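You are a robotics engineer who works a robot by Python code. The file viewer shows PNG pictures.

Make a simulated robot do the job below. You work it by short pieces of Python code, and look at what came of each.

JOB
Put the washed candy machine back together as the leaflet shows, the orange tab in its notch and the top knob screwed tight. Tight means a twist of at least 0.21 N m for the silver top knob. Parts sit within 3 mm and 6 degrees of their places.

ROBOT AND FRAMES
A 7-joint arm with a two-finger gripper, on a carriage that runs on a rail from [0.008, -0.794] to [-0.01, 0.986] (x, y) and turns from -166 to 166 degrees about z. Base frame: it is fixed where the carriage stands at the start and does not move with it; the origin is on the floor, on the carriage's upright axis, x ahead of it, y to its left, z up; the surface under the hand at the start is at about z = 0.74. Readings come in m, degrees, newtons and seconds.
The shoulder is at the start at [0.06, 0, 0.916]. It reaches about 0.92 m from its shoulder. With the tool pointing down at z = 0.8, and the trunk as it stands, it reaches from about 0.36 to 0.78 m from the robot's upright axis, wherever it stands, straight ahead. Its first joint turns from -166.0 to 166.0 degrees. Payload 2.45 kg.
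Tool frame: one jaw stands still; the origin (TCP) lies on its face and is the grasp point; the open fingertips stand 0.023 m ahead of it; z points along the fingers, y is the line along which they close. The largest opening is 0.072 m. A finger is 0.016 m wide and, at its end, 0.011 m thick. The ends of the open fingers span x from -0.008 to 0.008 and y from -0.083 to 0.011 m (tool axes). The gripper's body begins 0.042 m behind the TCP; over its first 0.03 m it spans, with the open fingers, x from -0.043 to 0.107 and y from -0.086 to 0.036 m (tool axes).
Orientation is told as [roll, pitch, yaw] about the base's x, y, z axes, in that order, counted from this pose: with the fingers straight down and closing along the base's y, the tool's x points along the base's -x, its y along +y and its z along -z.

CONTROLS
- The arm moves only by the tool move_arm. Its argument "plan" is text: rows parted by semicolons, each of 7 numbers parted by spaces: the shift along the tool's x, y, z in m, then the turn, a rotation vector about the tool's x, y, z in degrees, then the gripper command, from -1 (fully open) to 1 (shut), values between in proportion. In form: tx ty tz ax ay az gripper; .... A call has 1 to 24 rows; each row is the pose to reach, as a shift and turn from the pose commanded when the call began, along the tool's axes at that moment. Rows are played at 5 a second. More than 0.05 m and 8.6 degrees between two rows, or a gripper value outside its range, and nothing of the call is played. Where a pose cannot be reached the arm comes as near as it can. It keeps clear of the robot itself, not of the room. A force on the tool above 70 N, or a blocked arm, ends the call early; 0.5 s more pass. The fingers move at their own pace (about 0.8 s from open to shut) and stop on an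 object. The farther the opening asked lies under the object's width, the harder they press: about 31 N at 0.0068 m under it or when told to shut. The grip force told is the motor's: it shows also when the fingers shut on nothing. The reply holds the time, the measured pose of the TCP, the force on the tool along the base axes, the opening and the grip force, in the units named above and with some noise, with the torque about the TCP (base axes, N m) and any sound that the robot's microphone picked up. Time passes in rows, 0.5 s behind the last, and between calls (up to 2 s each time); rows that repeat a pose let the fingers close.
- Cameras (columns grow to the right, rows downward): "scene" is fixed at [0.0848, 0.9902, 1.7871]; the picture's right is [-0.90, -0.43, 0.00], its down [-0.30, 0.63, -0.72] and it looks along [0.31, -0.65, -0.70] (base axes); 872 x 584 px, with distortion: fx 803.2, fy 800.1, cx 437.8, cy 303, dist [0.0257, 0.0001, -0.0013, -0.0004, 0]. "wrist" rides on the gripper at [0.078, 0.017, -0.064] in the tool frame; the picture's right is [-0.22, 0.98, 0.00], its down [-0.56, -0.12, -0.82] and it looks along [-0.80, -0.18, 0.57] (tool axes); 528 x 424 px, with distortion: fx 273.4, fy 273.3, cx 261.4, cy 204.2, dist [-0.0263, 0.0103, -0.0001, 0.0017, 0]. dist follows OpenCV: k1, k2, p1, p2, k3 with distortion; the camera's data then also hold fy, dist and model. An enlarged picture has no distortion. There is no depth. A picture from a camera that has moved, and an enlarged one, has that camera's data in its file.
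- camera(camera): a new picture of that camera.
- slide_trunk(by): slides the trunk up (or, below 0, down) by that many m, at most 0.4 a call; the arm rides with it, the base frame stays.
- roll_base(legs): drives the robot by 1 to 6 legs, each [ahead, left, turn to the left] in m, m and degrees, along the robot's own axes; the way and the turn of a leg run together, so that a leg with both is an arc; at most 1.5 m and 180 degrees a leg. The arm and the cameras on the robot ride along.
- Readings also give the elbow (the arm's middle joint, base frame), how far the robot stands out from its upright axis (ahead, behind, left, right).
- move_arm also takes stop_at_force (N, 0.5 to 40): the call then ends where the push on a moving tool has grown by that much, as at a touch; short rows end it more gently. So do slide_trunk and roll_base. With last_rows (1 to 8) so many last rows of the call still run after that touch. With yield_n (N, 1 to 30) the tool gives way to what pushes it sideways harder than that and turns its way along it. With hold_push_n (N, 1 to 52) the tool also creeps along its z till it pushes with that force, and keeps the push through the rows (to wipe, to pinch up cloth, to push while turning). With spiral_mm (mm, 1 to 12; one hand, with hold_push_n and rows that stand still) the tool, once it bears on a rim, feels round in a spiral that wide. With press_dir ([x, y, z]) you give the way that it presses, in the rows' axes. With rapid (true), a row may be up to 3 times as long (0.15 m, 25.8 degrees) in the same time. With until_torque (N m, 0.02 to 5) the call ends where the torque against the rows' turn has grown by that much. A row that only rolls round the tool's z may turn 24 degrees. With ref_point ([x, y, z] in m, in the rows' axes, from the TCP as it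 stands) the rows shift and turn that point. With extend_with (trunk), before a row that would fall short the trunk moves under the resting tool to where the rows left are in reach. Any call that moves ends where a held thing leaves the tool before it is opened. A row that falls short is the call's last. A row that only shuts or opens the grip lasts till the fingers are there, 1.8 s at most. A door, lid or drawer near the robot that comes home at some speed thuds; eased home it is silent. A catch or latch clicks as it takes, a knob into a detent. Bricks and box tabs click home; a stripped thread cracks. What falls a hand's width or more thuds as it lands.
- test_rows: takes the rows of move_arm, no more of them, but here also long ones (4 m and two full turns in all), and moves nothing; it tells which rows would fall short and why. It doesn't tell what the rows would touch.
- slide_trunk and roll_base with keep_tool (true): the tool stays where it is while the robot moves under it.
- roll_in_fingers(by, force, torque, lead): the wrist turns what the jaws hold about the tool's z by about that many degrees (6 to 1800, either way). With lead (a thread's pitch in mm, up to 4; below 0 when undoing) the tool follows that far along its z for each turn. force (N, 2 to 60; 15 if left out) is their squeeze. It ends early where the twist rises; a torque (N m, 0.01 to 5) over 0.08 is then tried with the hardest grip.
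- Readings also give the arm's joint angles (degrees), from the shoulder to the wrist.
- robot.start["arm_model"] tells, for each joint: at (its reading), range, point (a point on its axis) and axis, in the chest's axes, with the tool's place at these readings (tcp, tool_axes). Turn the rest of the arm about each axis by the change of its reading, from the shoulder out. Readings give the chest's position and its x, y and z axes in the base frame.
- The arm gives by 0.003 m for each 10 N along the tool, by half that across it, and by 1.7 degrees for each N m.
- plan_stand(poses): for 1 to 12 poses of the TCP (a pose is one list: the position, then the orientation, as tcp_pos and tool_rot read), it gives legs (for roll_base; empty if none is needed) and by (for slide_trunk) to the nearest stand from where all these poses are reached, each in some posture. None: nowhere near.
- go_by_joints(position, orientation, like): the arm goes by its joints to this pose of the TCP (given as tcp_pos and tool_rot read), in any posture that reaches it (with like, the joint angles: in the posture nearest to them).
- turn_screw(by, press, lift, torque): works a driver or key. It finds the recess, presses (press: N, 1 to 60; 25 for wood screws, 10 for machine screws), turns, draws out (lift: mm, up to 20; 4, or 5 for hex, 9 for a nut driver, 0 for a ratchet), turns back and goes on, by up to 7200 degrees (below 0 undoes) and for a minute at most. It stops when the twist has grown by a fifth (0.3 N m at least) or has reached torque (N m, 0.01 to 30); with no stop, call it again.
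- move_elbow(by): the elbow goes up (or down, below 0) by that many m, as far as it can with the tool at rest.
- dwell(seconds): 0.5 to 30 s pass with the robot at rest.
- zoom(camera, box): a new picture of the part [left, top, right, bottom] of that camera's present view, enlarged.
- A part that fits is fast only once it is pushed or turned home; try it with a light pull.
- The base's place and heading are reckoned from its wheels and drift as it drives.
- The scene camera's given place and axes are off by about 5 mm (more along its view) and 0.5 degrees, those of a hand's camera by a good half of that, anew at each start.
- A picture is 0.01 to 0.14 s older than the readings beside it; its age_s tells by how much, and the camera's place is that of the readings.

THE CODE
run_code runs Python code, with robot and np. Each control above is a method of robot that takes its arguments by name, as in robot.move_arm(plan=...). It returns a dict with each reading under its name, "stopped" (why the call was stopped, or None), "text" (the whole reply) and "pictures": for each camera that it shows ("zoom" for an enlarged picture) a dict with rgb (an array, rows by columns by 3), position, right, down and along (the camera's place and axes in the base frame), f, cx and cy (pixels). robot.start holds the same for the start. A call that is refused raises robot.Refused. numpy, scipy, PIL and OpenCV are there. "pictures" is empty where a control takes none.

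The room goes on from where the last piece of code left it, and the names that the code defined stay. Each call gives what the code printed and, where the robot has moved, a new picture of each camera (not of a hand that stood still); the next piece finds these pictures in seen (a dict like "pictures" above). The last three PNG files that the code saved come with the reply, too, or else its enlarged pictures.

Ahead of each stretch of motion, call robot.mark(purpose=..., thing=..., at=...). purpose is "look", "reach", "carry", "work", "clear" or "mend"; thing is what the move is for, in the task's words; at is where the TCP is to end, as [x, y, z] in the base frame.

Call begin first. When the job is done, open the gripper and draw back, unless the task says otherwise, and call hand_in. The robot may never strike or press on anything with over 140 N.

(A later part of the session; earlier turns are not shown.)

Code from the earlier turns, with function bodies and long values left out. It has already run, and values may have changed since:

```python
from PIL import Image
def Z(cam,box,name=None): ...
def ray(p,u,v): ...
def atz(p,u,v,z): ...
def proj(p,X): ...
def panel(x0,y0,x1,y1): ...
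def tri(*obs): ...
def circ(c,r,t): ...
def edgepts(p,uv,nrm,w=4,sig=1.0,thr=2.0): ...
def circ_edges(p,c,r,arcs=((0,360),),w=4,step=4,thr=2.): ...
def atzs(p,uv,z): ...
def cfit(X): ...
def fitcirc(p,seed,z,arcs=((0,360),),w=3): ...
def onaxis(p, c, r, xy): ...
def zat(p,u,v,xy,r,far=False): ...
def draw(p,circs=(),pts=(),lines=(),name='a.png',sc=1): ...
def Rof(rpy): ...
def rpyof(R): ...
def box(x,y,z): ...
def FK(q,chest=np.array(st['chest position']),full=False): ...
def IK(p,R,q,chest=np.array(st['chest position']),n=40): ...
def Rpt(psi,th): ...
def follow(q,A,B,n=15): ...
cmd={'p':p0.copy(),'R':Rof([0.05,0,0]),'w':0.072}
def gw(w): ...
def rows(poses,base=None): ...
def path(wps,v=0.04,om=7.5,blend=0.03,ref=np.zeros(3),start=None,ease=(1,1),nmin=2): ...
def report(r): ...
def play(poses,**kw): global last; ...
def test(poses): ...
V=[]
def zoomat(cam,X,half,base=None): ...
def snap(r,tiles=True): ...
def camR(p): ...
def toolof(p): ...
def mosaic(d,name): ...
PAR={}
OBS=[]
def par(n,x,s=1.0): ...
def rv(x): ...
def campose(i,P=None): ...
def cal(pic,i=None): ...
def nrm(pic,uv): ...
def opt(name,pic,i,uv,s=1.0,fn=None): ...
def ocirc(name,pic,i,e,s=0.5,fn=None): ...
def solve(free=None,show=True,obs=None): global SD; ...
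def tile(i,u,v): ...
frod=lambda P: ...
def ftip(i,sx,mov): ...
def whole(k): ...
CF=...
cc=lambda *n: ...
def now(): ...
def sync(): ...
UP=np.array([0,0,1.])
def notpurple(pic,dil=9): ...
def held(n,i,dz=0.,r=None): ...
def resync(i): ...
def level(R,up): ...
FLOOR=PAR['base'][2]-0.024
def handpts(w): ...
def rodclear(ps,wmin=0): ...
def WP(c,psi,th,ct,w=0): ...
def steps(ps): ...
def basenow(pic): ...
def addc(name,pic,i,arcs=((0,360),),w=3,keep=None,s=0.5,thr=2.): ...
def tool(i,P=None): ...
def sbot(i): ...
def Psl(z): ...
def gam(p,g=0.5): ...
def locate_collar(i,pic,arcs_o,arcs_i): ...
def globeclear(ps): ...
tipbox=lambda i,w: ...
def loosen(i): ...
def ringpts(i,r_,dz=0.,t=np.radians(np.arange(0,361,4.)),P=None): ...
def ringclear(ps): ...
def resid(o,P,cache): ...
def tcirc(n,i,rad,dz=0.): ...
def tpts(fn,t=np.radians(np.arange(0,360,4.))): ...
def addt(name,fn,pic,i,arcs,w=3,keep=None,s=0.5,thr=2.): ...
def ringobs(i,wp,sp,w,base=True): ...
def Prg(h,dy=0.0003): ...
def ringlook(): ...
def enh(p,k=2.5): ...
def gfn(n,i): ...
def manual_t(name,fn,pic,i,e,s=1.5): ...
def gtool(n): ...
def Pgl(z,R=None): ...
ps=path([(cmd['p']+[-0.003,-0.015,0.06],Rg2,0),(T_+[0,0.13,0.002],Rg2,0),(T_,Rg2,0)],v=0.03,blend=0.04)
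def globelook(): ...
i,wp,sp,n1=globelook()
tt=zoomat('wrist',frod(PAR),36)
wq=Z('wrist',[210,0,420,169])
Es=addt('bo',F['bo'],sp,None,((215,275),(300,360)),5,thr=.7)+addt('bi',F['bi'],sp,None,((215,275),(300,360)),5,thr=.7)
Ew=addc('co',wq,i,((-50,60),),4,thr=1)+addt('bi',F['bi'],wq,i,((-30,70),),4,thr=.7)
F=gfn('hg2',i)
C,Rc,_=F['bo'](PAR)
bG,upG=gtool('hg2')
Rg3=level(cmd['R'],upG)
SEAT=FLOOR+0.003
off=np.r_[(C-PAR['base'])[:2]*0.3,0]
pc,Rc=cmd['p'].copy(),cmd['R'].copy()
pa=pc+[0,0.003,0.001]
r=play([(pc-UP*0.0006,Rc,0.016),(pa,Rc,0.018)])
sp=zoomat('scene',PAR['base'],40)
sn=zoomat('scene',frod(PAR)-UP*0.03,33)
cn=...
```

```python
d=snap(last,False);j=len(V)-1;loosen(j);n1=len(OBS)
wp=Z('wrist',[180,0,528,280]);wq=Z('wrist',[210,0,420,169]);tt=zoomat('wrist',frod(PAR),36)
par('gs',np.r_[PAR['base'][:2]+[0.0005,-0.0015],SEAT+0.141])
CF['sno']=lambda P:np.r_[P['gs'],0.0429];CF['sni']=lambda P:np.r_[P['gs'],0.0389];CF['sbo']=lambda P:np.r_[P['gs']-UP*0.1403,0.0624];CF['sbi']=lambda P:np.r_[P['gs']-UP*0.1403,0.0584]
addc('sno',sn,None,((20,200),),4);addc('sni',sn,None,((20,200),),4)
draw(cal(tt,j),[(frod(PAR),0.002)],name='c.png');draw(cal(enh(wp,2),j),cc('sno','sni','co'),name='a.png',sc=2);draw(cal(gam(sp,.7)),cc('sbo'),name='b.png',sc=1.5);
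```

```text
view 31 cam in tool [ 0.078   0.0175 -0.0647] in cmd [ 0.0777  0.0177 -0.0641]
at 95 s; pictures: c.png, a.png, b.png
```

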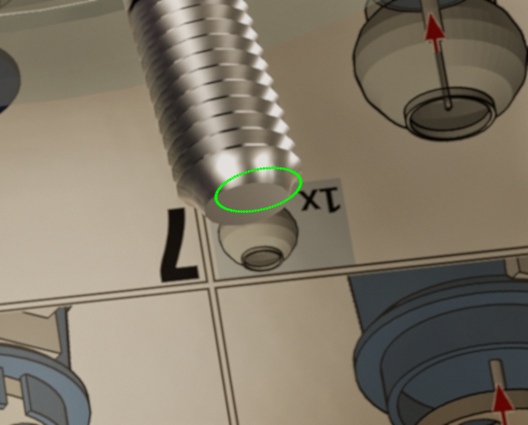

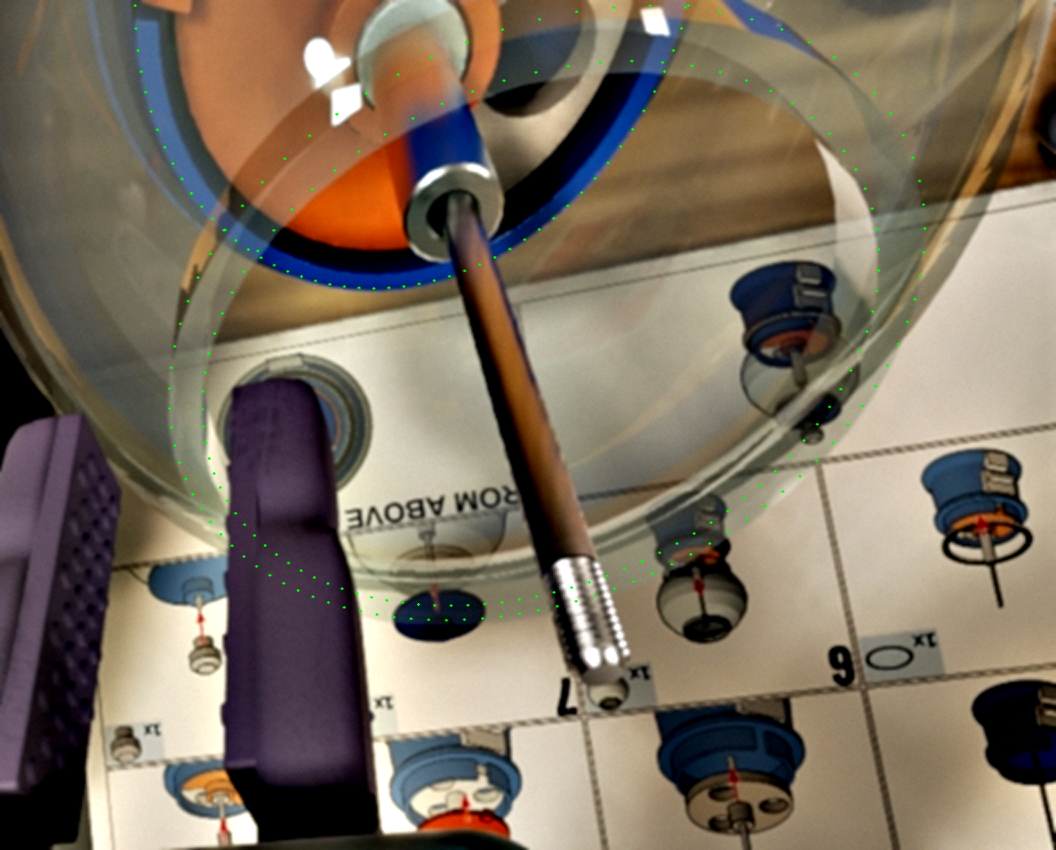

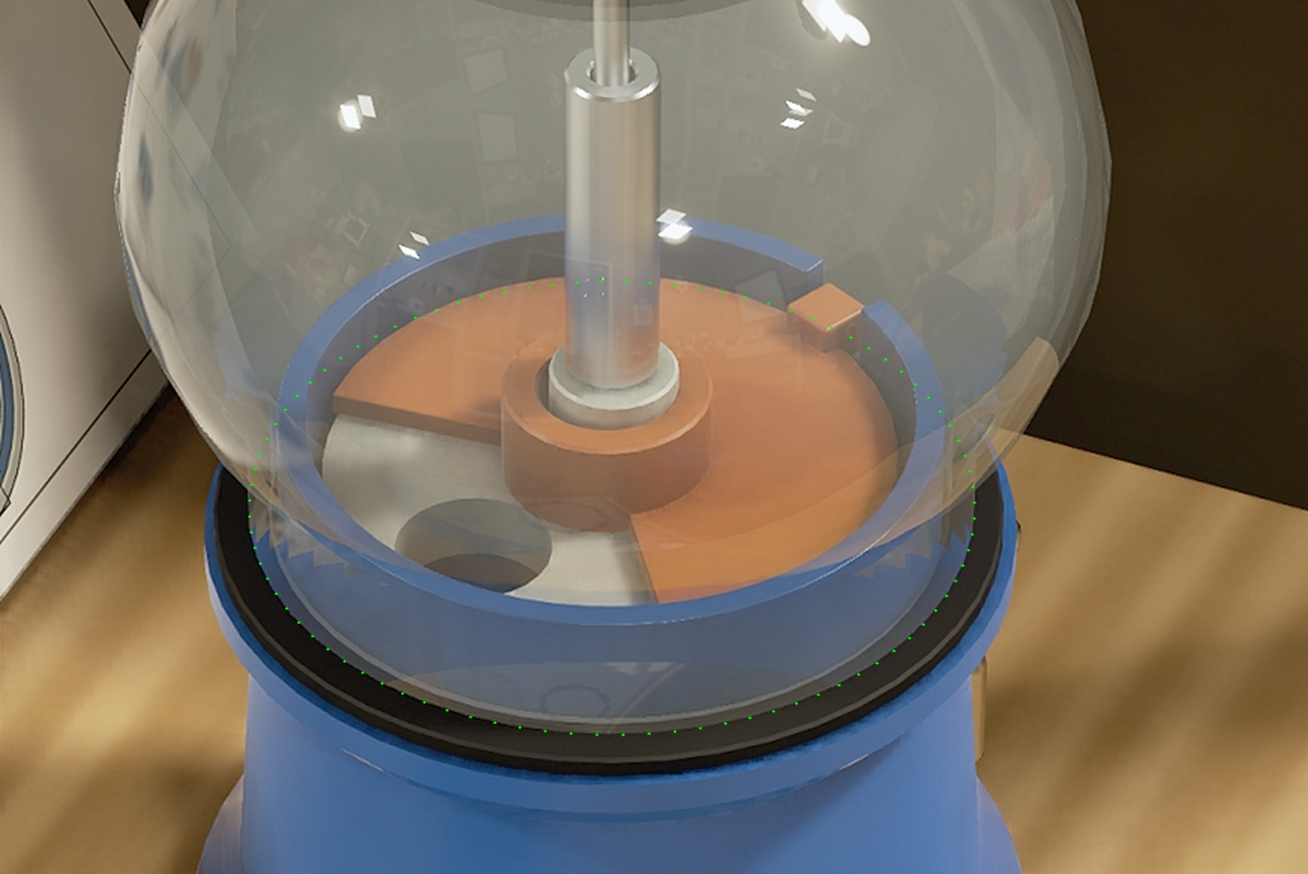

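```python
opt('rodtop',tt,j,(247,202),3,frod);solve(free=['gs','v%d'%j],obs=OBS[n1:],show=False)
addc('sno',wp,j,((20,270),),4,notpurple(wp,5),thr=1);addc('sni',wp,j,((130,270),),4,notpurple(wp,5),thr=1);addc('co',wq,j,((-30,60),),4);addc('sbo',sp,None,((60,170),),3,thr=1)
solve(free=['gs','v%d'%j],obs=OBS[n1:]);print('neck - collar',(PAR['gs']-PAR['base'])*1e3)
assert np.hypot(*(PAR['gs']-PAR['base'])[:2])<0.0023 and abs(PAR['gs'][2]-SEAT-0.1405)<0.0015
resync(j);pa=cmd['p'].copy()
solve(free=['lid'],obs=[o for o in OBS if o['n']=='lid'])
Rl=Rpt(180,0);gL=np.array([0,-0.014,0.0233-0.011]);GL=PAR['lid']-Rl@gL
GC=np.r_[PAR['base'][:2],0.914]
ps=path([(pa+[0,0.002,0.075],Rl,0.022),(np.array([0.578,0.03,1.07]),Rl,0.036),(GL+[0,0.04,0.19],Rl,0.042),(GL+[0,0.03,0.08],Rl,0.042),(GL+[0,0.006,0.024],Rl,0.042)],v=0.038,blend=0.022)
print(steps(ps),rodclear(ps),globeclear(ps+[(GL,Rl,0.04)]));test(ps)
assert rodclear(ps).min()>12 and globeclear(ps)[3:].min()>20
robot.mark(purpose='reach',thing='blue lid',at=list(GL))
r=play(ps);d=snap(r,False);il=len(V)-1;loosen(il)
CF['lo']=lambda P:np.r_[P['lid'],0.014];CF['lh']=lambda P:np.r_[P['lid'],0.00375];CF['lr']=lambda P:np.r_[P['lid']-UP*0.022,0.047]
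wl=Z('wrist',[120,0,370,200]);sl=zoomat('scene',PAR['lid'],36)
draw(cal(wl,il),cc('lo','lh','lr'),name='a.png',sc=2);draw(cal(sl),cc('lo','lr'),lines=tipbox(il,r['width']+0.001),name='b.png');
```

```text
cost 3.4
cost 108.4
gs [570.16 -98.5  986.1 ] +- [0.07 0.1  0.09]
v31 [ 0.13  0.63 -0.97 -0.04  0.53 -0.  ] +- [0.1  0.1  0.16 0.72 0.55 1.  ]
[('rodtop', 31, 3.6), ('sno', 31, 2.2), ('sni', 31, 1.8), ('sbo', None, 1.6)]
neck - collar [ -0.372    0.5516 121.4369]
Traceback (most recent call last):
  File "code64", line 5, in <module>
    assert np.hypot(*(PAR['gs']-PAR['base'])[:2])<0.0023 and abs(PAR['gs'][2]-SEAT-0.1405)<0.0015
           ^^^^^^^^^^^^^^^^^^^^^^^^^^^^^^^^^^^^^^^^^^^^^^^^^^^^^^^^^^^^^^^^^^^^^^^^^^^^^^^^^^^^^^
AssertionError
at 95 s; pictures: none, as the robot has not moved
```

```python
def pix(o,pic): return np.c_[o['d'][:,0]*pic['f']+pic['cx'],o['d'][:,1]*pic['f']+pic['cy']]
E=np.vstack([pix(o,wp) for o in OBS[n1:] if o['n'] in('sno','sni') and o['i']==j])
draw(cal(enh(wp,2),j),cc('sno','sni'),E,name='a.png',sc=2.5)
f1=Z('scene',[405,205,455,245]);f2=Z('scene',[445,205,495,245])
Image.fromarray(np.vstack([gam(f1,.6)['rgb'],gam(f2,.6)['rgb']])).save('b.png');print(f1['f'],FLOOR,SEAT,PAR['base'])
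```

```text
11689.0 0.8404439652601162 0.8434439652601162 [ 0.5705 -0.099   0.8647]
at 95 s; pictures: a.png, b.png
```

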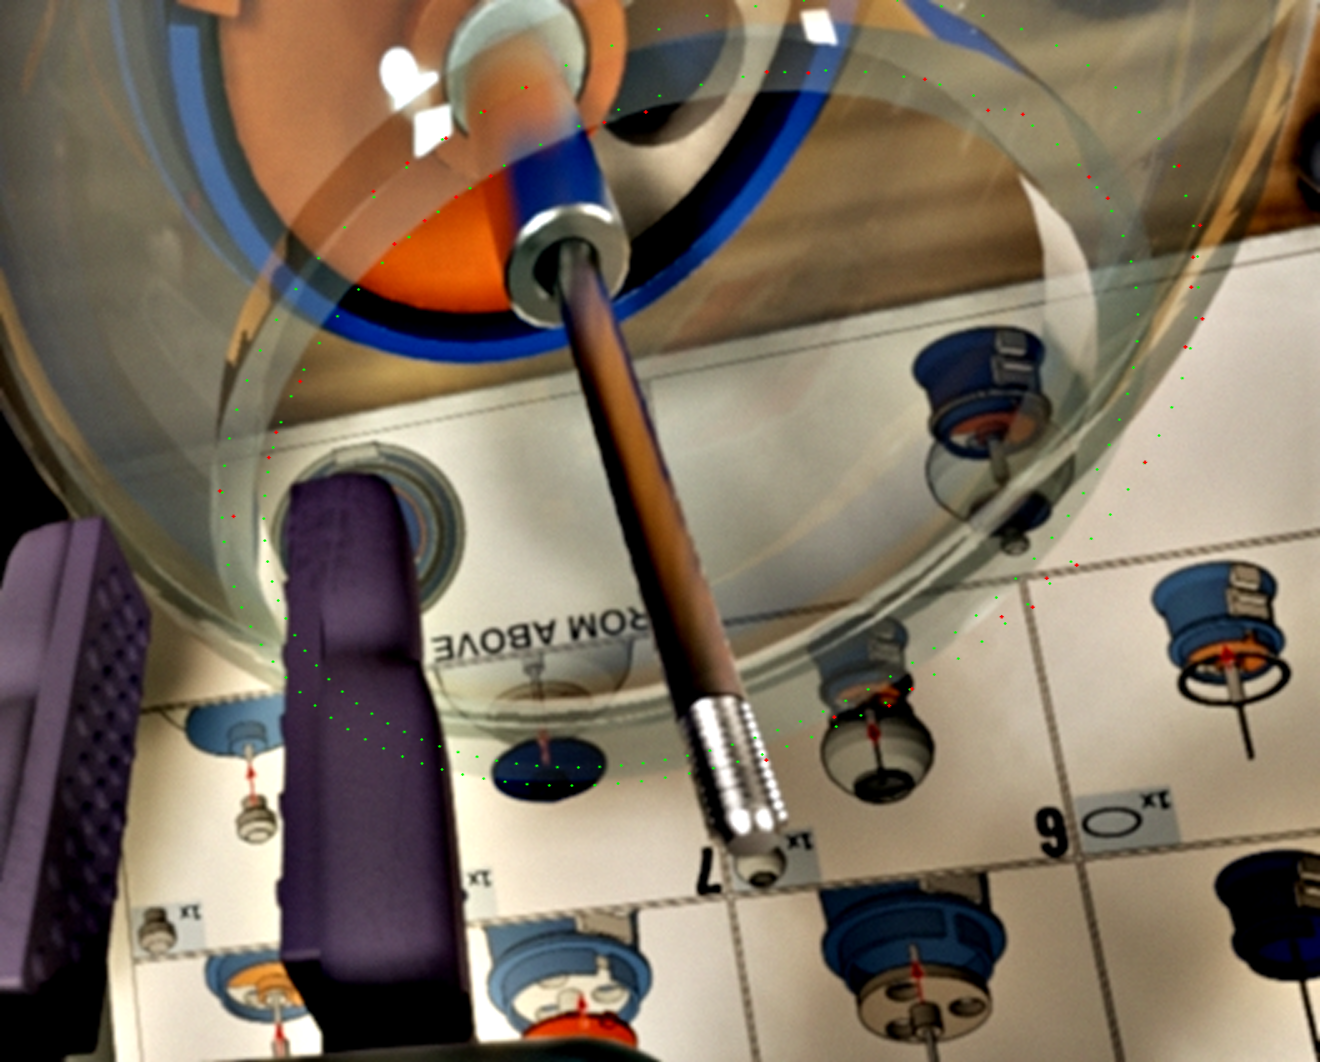

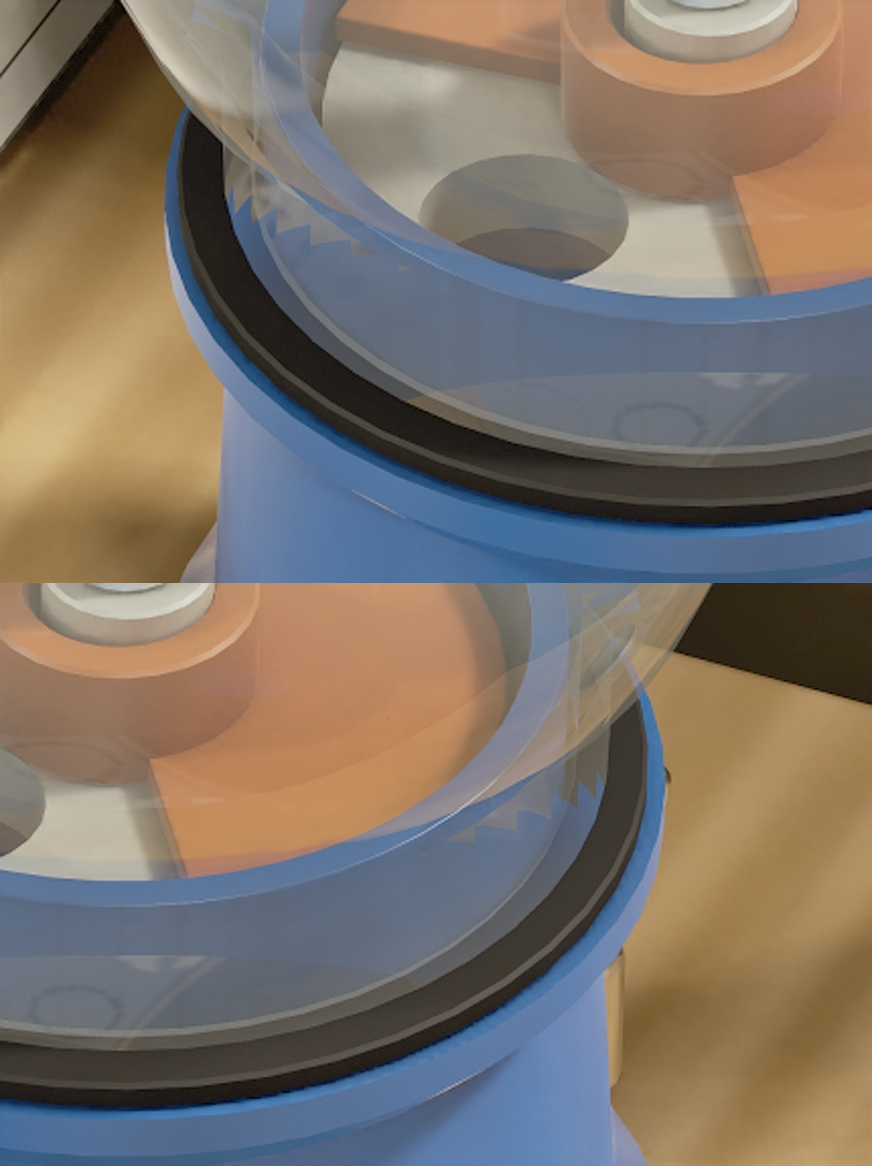

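```python
OBS[n1:]=[o for o in OBS[n1:] if not((o['n'] in('sno','sni') and o['i']==j) or o['n']=='sbo')]
PAR['gs']=np.r_[PAR['base'][:2]+[0.0005,-0.0015],SEAT+0.141];PAR['v%d'%j][:]=0
addc('sno',wp,j,((20,270),),3,notpurple(wp,5),thr=1);addc('sni',wp,j,((130,270),),3,notpurple(wp,5),thr=1)
solve(free=['gs','v%d'%j],obs=OBS[n1:]);print('neck - collar',(PAR['gs']-PAR['base'])*1e3)
assert np.hypot(*(PAR['gs']-PAR['base'])[:2])<0.0026 and abs(PAR['gs'][2]-SEAT-0.1405)<0.0015
resync(j);pa=cmd['p'].copy()
solve(free=['lid'],obs=[o for o in OBS if o['n']=='lid'])
Rl=Rpt(180,0);gL=np.array([0,-0.014,0.0233-0.011]);GL=PAR['lid']-Rl@gL
GC=np.r_[PAR['base'][:2],0.914]
ps=path([(pa+[0,0.002,0.075],Rl,0.022),(np.array([0.578,0.03,1.07]),Rl,0.036),(GL+[0,0.04,0.19],Rl,0.042),(GL+[0,0.03,0.08],Rl,0.042),(GL+[0,0.006,0.024],Rl,0.042)],v=0.038,blend=0.022)
print(steps(ps),rodclear(ps),globeclear(ps+[(GL,Rl,0.04)]));test(ps)
assert rodclear(ps).min()>12 and globeclear(ps)[3:].min()>20
robot.mark(purpose='reach',thing='blue lid',at=list(GL))
r=play(ps);d=snap(r,False);il=len(V)-1;loosen(il)
CF['lo']=lambda P:np.r_[P['lid'],0.014];CF['lh']=lambda P:np.r_[P['lid'],0.00375];CF['lr']=lambda P:np.r_[P['lid']-UP*0.022,0.047]
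wl=Z('wrist',[120,0,370,200]);sl=zoomat('scene',PAR['lid'],36)
draw(cal(wl,il),cc('lo','lh','lr'),name='a.png',sc=2);draw(cal(sl),cc('lo','lr'),lines=tipbox(il,r['width']+0.001),name='b.png');
```

```text
cost 52.0
gs [ 570.85 -100.08  984.68] +- [0.07 0.1  0.08]
v31 [-0.23  0.44 -0.12  0.34  1.61  0.02] +- [0.09 0.1  0.14 0.71 0.59 1.  ]
[('rodtop', 31, 5.4), ('sno', 31, 1.6), ('sni', 31, 1.4)]
neck - collar [  0.325   -1.0343 120.0147]
cost 0.2
lid [585.61  74.04 774.88] +- [0.28 0.26 0.43]
[]
(17, np.float64(0.03582247559900222), np.float64(0.5001781808579091)) [ 21.  20.  26.  25.  24.  37.  65.  90.  94. 108. 129. 136. 133. 129. 120. 109. 104.] [-5. 21. 49. 52. 51. 54. 64. 68. 68. 75. 87. 77. 59. 49. 39. 30. 27. 30.]
every row is in reach
t 98.5 stop None | tcp [0.585, 0.0932, 0.8109] [-0.2, 0.0, 0.1] | F [-0.5, 0.0, 1.0] T [-0.03, 0.01, 0.0] | w 0.0412 0.1 | q [-0.5, 40.0, 14.0, 98.4, -26.5, 50.4, 7.8]
    {"joints allow a turn about the tool's z of": [290.0, -200.0]}
    meas-cmd mm [-0.61 -0.84 -0.28] deg [-0.2 -0.   0.1]
view 32 cam in tool [ 0.0792  0.0174 -0.0643] in cmd [ 0.0798  0.0167 -0.0639]
at 98 s; pictures: scene, wrist, a.png, b.png
```

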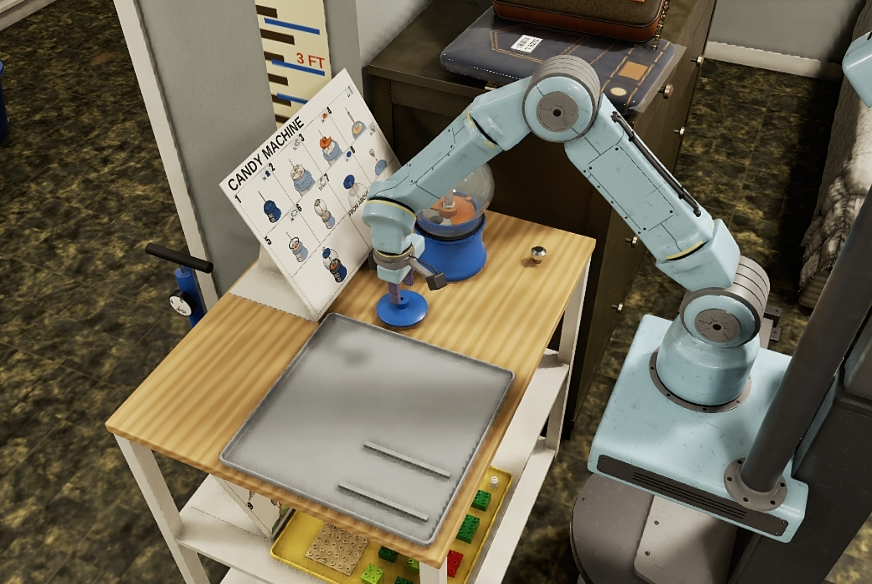

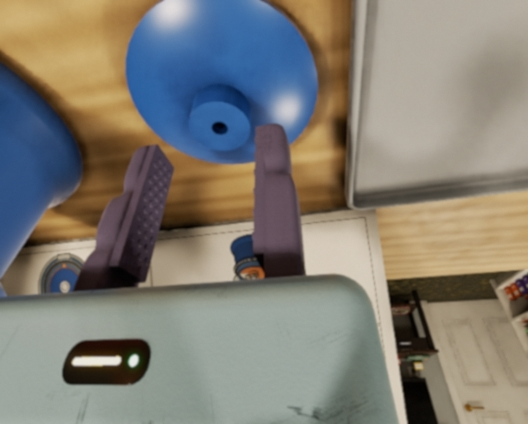

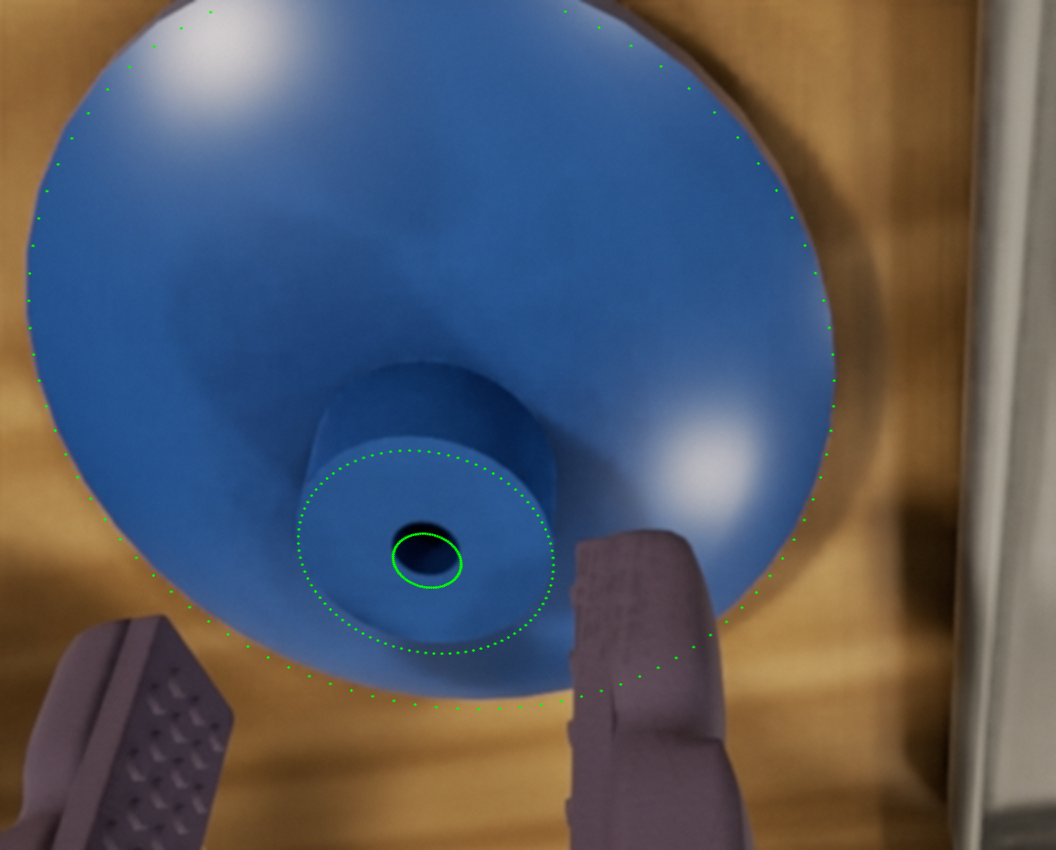

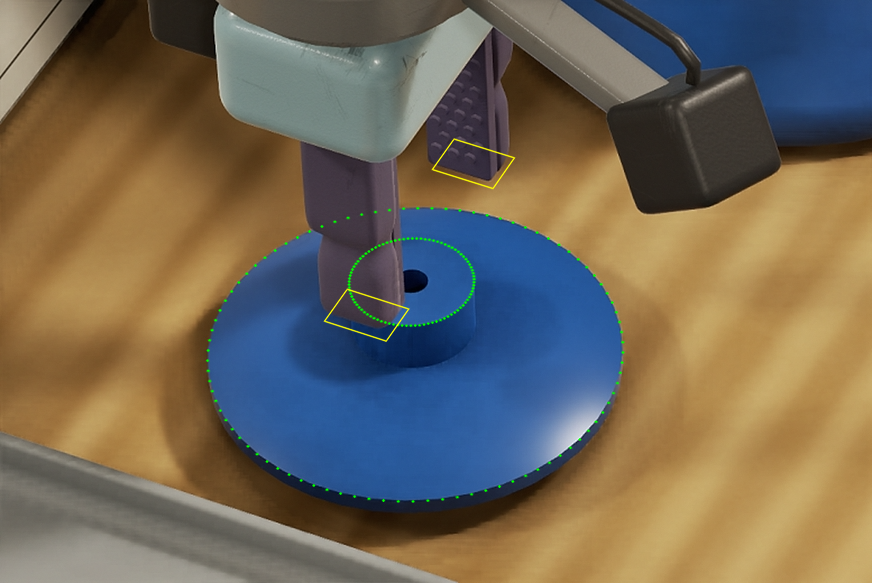

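```python
n1=len(OBS)
opt('lid',wl,il,(425/2-.25,548/2-.25),1);opt('tipS',sl,None,(489,181),1.5,ftip(il,1,1));opt('tipS',sl,None,(428,163),1.5,ftip(il,-1,1))
solve(free=['v%d'%il],obs=OBS[n1:],show=False)
addc('lo',wl,il,((100,280),),3,thr=1);addc('lr',wl,il,((-90,10),),4)
solve(free=['v%d'%il],obs=OBS[n1:])
print((tool(il)[0]-cmd['p'])*1e3);cmd['p']=(cmd['p']+tool(il)[0])/2
r=play(path([(GL+[0,0.0025,0.001],Rl,0.038)],v=0.018)+[(GL+[0,0.0004,0],Rl,0.034),(GL+[0,0.0004,0],Rl,0.0)])
LB=[110,0,360,200];wl2=Z('wrist',LB)
assert 0.024<r['width']<0.029
par('hl',[0,-0.0135,0.0123,0,0],[.002,.001,.002,.01,.01])
def Pl(z,R=Rl): return np.r_[PAR['base'][:2],z]-R@PAR['hl'][:3]
ZT=PAR['rodz'][0]+0.0345
robot.mark(purpose='carry',thing='blue lid',at=list(Pl(1.0107)))
ps=path([(GL+[0,0.006,0.03],Rl,0),(GL+[0,0.022,0.10],Rl,0),(GL+[0,0.012,0.23],Rl,0),(Pl(ZT+0.018)+[0,0.085,0],Rl,0),(Pl(ZT+0.012),Rl,0),(Pl(ZT+0.005),Rl,0)],v=0.036,blend=0.022);print(steps(ps))
def lidclear(ps):
    t=np.radians(np.arange(0,360,6.));Q=np.vstack([PAR['hl'][:3]+np.c_[a*np.cos(t),a*np.sin(t),0*t+b] for a,b in((0.047,0.026),(0.039,0.0345),(0.02,0.0345),(0.001,0.0345))]);o=[]
    for p,R,w in ps:
        X=p+Q@R.T;o.append(min(np.linalg.norm(X-GC,axis=1).min()-0.084,np.sqrt(((X[:,:2]-PAR['base'][:2])**2).sum(1)+np.maximum(X[:,2]-PAR['rodz'][0],0)**2).min()))
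    return np.round(np.array(o)*1e3)
print(lidclear(ps),globeclear(ps));assert lidclear(ps)[:-1].min()>7
r=play(ps);d=snap(r,False);il2=len(V)-1;loosen(il2)
def lfn(i): return dict(lo=tcirc('hl',i,0.014),lh=tcirc('hl',i,0.00375),lr=tcirc('hl',i,0.047,-0.022),lb=tcirc('hl',i,0.047,-0.026))
F=lfn(il2);wl3=Z('wrist',LB);sl3=zoomat('scene',frod(PAR),40)
allp=lambda F:np.vstack([tpts(f) for f in F.values()])
draw(cal(wl2,il2),pts=proj(cal(wl2,il2),allp(F)),name='c.png');draw(cal(wl3,il2),pts=proj(cal(wl3,il2),allp(F)),name='a.png',sc=2);draw(cal(gam(sl3,.7)),pts=proj(cal(sl3),allp(F)),lines=[[frod(PAR)+UP*0.04,frod(PAR)-UP*0.07]],name='b.png',sc=1.5);
```

```text
cost 0.9
cost 3.6
v32 [ 1.05 -0.1   0.88  0.06 -0.36 -0.01] +- [0.17 0.13 0.26 0.94 0.94 1.  ]
[('tipS', None, 1.1)]
[-0.7721 -0.8753  0.3633]
t 100.2 stop None | tcp [0.5855, 0.0886, 0.7883] [-0.2, -0.1, 0.0] | F [-0.8, 0.2, 0.1] T [-0.01, -0.01, -0.01] | w 0.0273 30.4 | q [-0.4, 42.2, 13.3, 99.1, -26.2, 46.9, 8.9]
    {"joints allow a turn about the tool's z of": [290.0, -200.0]}
    meas-cmd mm [-0.11  0.16  1.12] deg [-0.2 -0.1 -0. ]
(15, np.float64(0.03392087470608691), np.float64(5.649800061504203e-30))
[117. 102.  87.  76.  65.  60.  63.  64.  53.  47.  47.  30.  16.  12.   5.] [ 27.  26.  32.  39.  47.  62.  82.  98. 101.  92.  88.  79.  66.  58.  53.]
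t 103.7 stop None | tcp [0.5708, -0.0841, 1.0753] [-0.2, -0.1, 0.1] | F [-0.6, -0.3, -0.9] T [0.02, 0.01, -0.01] | w 0.0273 30.3 | q [17.6, 23.1, 12.4, 77.5, -33.9, 95.8, -34.4]
    {"joints allow a turn about the tool's z of": [300.0, -150.0]}
    meas-cmd mm [0.27 1.45 1.04] deg [-0.2 -0.1  0.1]
view 33 cam in tool [ 0.0773  0.0164 -0.0647] in cmd [ 0.0771  0.0179 -0.0655]
at 104 s; pictures: scene, wrist, c.png, a.png, b.png
```

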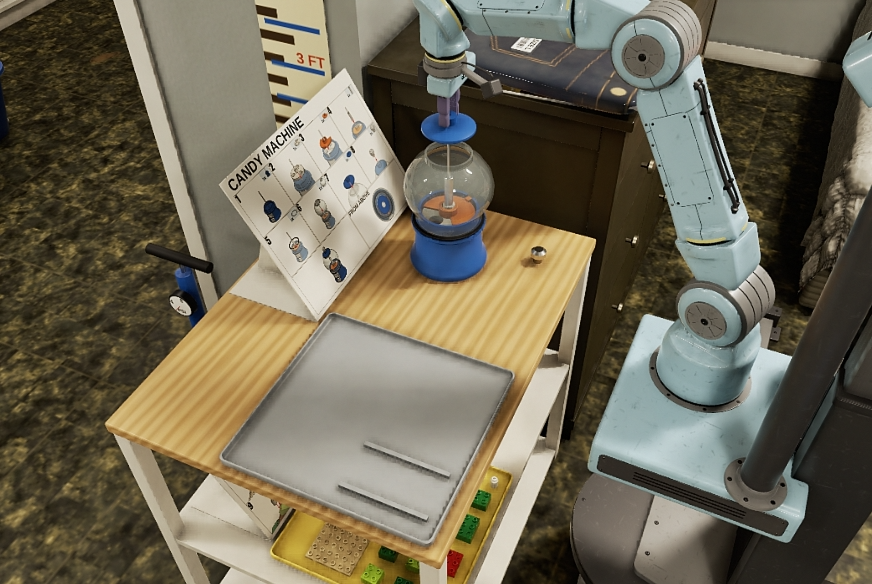

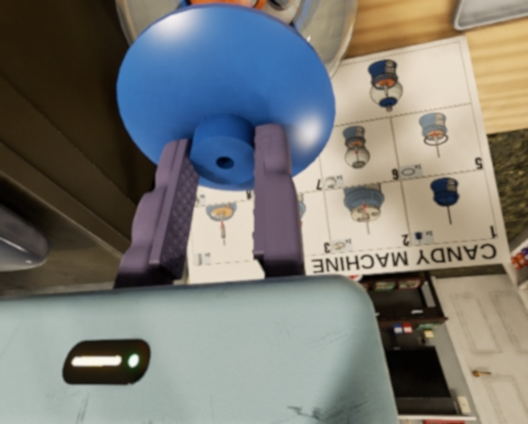

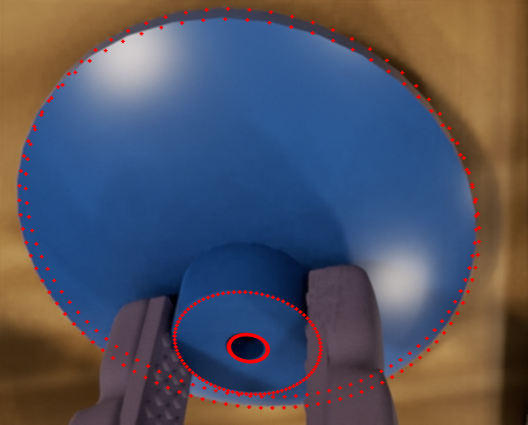

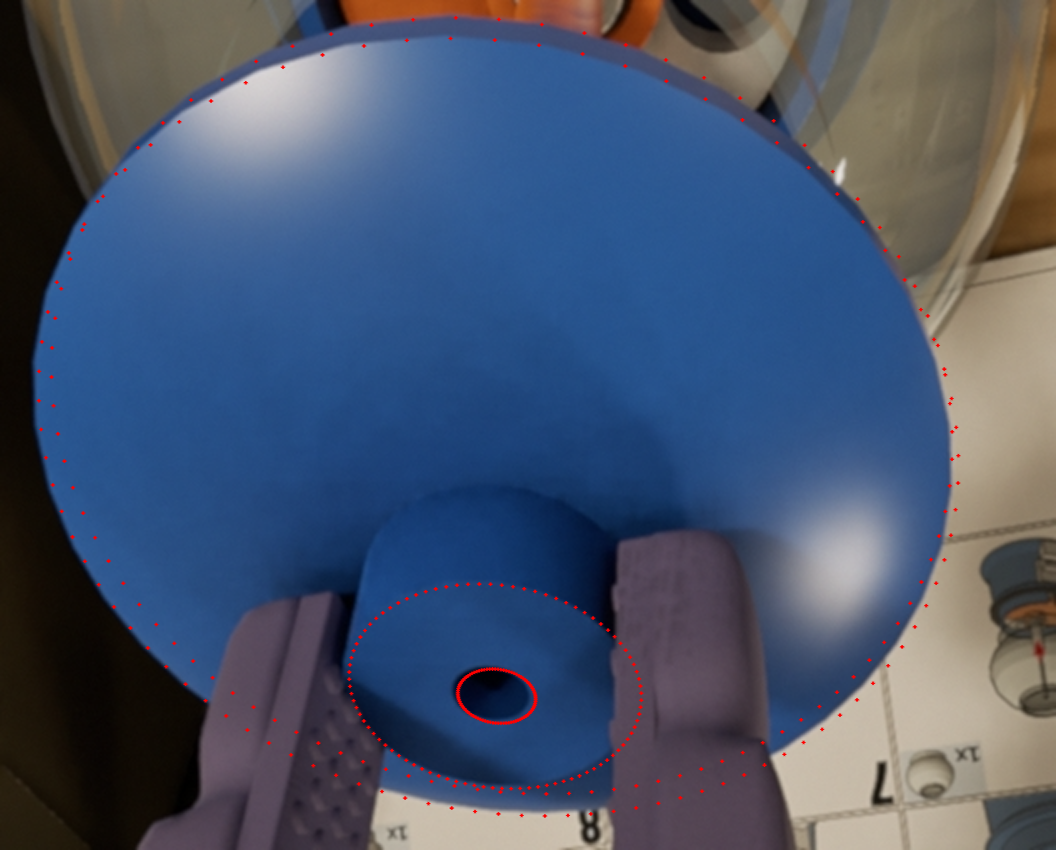

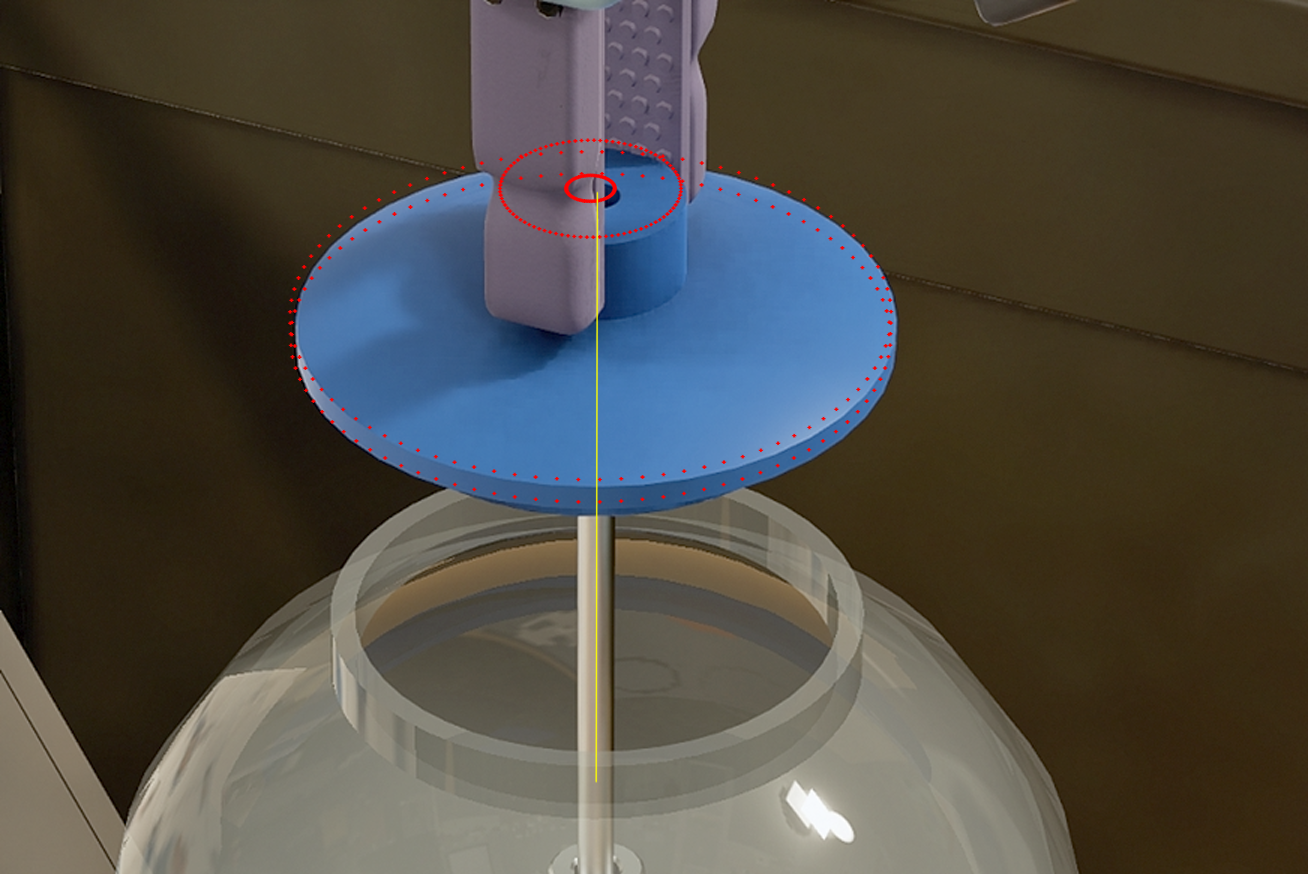

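```python
n1=len(OBS);k=notpurple(wl3,4)
addt('lr',F['lr'],wl3,il2,((-85,85),),5,k);addt('lb',F['lb'],wl3,il2,((120,250),),5);addt('lh',F['lh'],wl3,il2,((0,360),),4,thr=1)
solve(free=['hl'],obs=OBS[n1:])
def lidlook(i,sp):
    F=lfn(i);n2=len(OBS)
    for w in (8,3):
        del OBS[n2:];E=addt('lr',F['lr'],sp,None,((205,260),(320,375)),w)
        if w==3:E+=addt('lr',F['lr'],sp,None,((50,170),),w,thr=1)
        solve(free=['v%d'%i],obs=OBS[n2:],show=False)
    return n2,E
n2,E=lidlook(il2,sl3)
print('hole-rod',(tcirc('hl',il2,0,-0.0345)(PAR)[0]-frod(PAR))*1e3)
lf=Z('wrist',[410,20,528,115]);tp=Z('wrist',[160,0,330,136])
draw(cal(lf,il2),pts=proj(cal(lf,il2),[PAR['lf1'],PAR['lf2']]),name='a.png',sc=2);draw(cal(tp,il2),cc('co','ci'),name='b.png',sc=2);print(proj(cal(lf,il2),[PAR['lf1'],PAR['lf2']])*2+.5)
```

```text
cost 29.0
hl [ -0.08 -14.07  12.88   0.72   3.38] +- [0.05 0.06 0.08 1.99 1.97]
[('lr', 33, 1.1), ('lb', 33, 1.6)]
cost 1.0
cost 3.9
hole-rod [ 0.4103 -0.5479  4.4317]
[[451.1569 191.1248]
 [556.5949 742.0177]]
at 104 s; pictures: a.png, b.png
```

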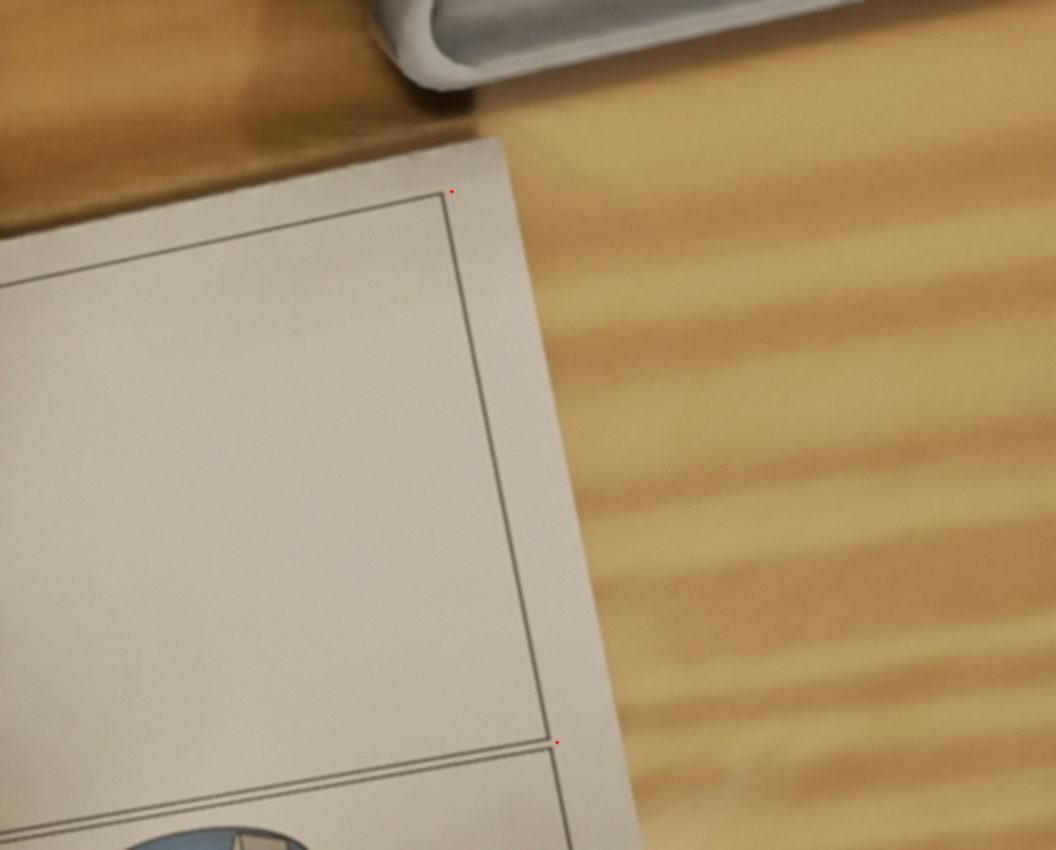

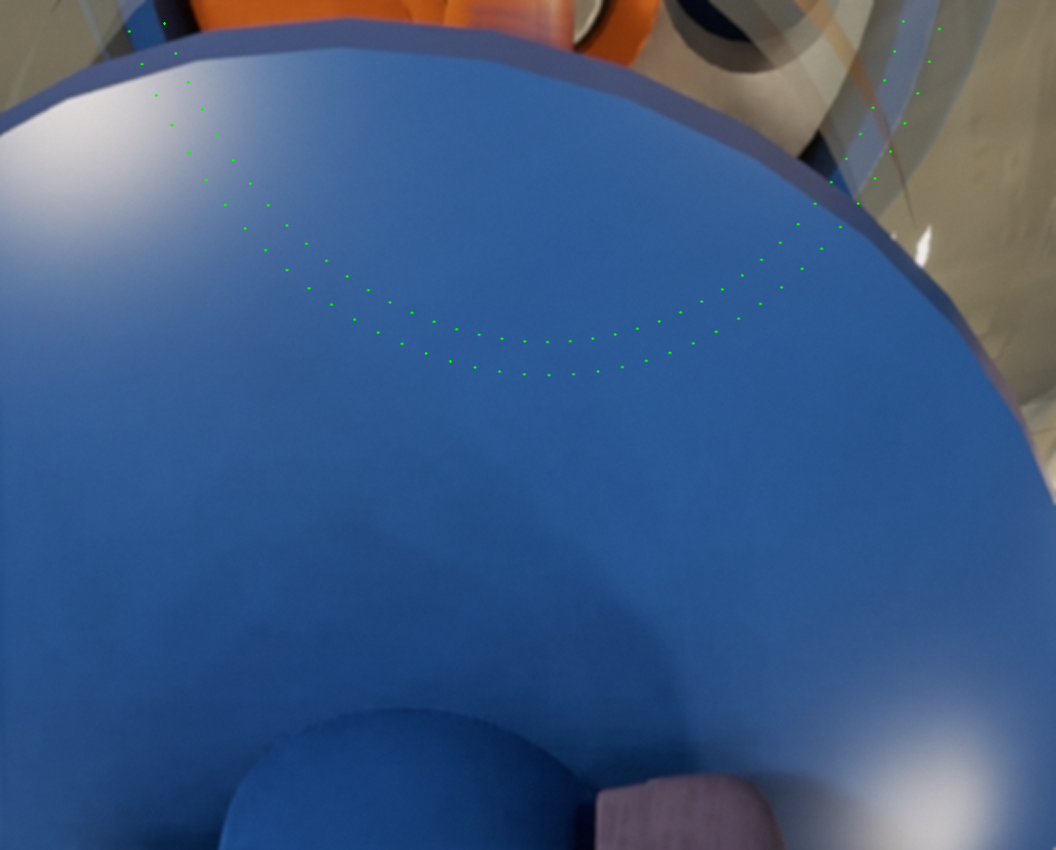

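```python
addc('co',tp,il2,((60,95),(255,275)),3,thr=1,keep=lambda u,v:(u>400 and v<85) or (u<100 and v<20));addc('ci',tp,il2,((60,95),(255,275)),3,thr=1,keep=lambda u,v:(u>400 and v<85) or (u<100 and v<16))
opt('lf1',lf,il2,(443/2-.25,193/2-.25),1.5);opt('lf2',lf,il2,(550/2-.25,743/2-.25),1.5)
solve(free=['v%d'%il2,'lf1','lf2'],obs=OBS[n2:]+[o for o in OBS[:n2] if o['n'] in('lf1','lf2')])
e_=tcirc('hl',il2,0,-0.0345)(PAR)[0]-frod(PAR);print('hole-rod',e_*1e3)
resync(il2);LSEAT=PAR['gs'][2]+0.026
pn=cmd['p']-np.r_[e_[:2]*0.6,0];ztop=tcirc('hl',il2,0)(PAR)[0][2]
zs_=[ztop-h for h in (0.001,0.003,0.005,0.008,0.011,0.014,0.018,0.024,0.03,0.036)]+[LSEAT+h for h in (0.010,0.008,0.006,0.004,0.002,0.001,0,-0.001,-0.002,-0.003)]
r=play([(pn+UP*(z-ztop),cmd['R'],0) for z in zs_],stop_at_force=4.5)
print((np.array(r['tcp_pos'])-pn-UP*(LSEAT-ztop))*1e3,(now()[0]-pn-UP*(LSEAT-ztop))*1e3)
d=snap(r,False);il3=len(V)-1;loosen(il3)
wl4=Z('wrist',LB,'a.png');sl4=zoomat('scene',frod(PAR)-UP*0.02,40);draw(cal(gam(sl4,.7)),lines=[[frod(PAR),frod(PAR)-UP*0.07]],name='b.png',sc=1.5);
```

```text
no edge co
cost 4.8
v33 [-0.75  0.09 -0.83  1.25 -0.61 -0.  ] +- [0.11 0.2  0.13 0.71 0.73 0.9 ]
lf1 [715.35 153.92 752.66] +- [0.45 0.35 0.58]
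lf2 [758.63 153.82 828.33] +- [0.48 0.34 0.49]
[]
hole-rod [0.1566 0.0145 4.8073]
t 108.4 stop stopped in row 20: the force on the tool changed by as much as was asked; the commanded pose now lies on the row's line, as far along as the tool got | tcp [0.5706, -0.0841, 1.0237] [-0.2, -0.1, 0.1] | F [-0.4, 0.3, 0.2] T [0.03, -0.01, -0.01] | w 0.0273 31.0 | q [17.9, 24.0, 12.2, 85.2, -29.8, 84.7, -29.5]
    {"joints allow a turn about the tool's z of": [310.0, -160.0], 'stopped in row 20': "the force on the tool changed by as much as was asked; the commanded pose now lies on the row's line, as far along as the tool got"}
time: 108.4
tcp_pos: [0.5706, -0.0841, 1.0237]
tool_rot: [-0.2, -0.1, 0.1]
wrist_force: [-0.4, 0.3, 0.2]
wrist_torque: [0.03, -0.01, -0.01]
width: 0.0273
gripper_force: 31.0
joint angles: [17.9, 24.0, 12.2, 85.2, -29.8, 84.7, -29.5]
elbow: [0.2513, -0.0569, 1.2736]
joints allow a turn about the tool's z of: [310.0, -160.0]
trunk travel left (down, up): [-0.4, 0.19]
robot x, y, heading: [0.0003, 0.0017, -0.1]
stands out: [0.631, 0.228, 1.198, 1.005]
chest position: [0.0006, -0.0012, 0.9177]
chest axes: [[1.0, 0.0, 0.0], [0.0, 1.0, 0.0], [0.0, 0.0, 1.0]]
stopped in row 20: the force on the tool changed by as much as was asked; the commanded pose now lies on the row's line, as far along as the tool got
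[-0.0248  0.8419  0.145 ] [-0.0297 -0.5591 -0.1391]
view 34 cam in tool [ 0.0781  0.0159 -0.0641] in cmd [ 0.0781  0.0159 -0.0641]
at 108 s; pictures: scene, wrist, a.png, b.png
```

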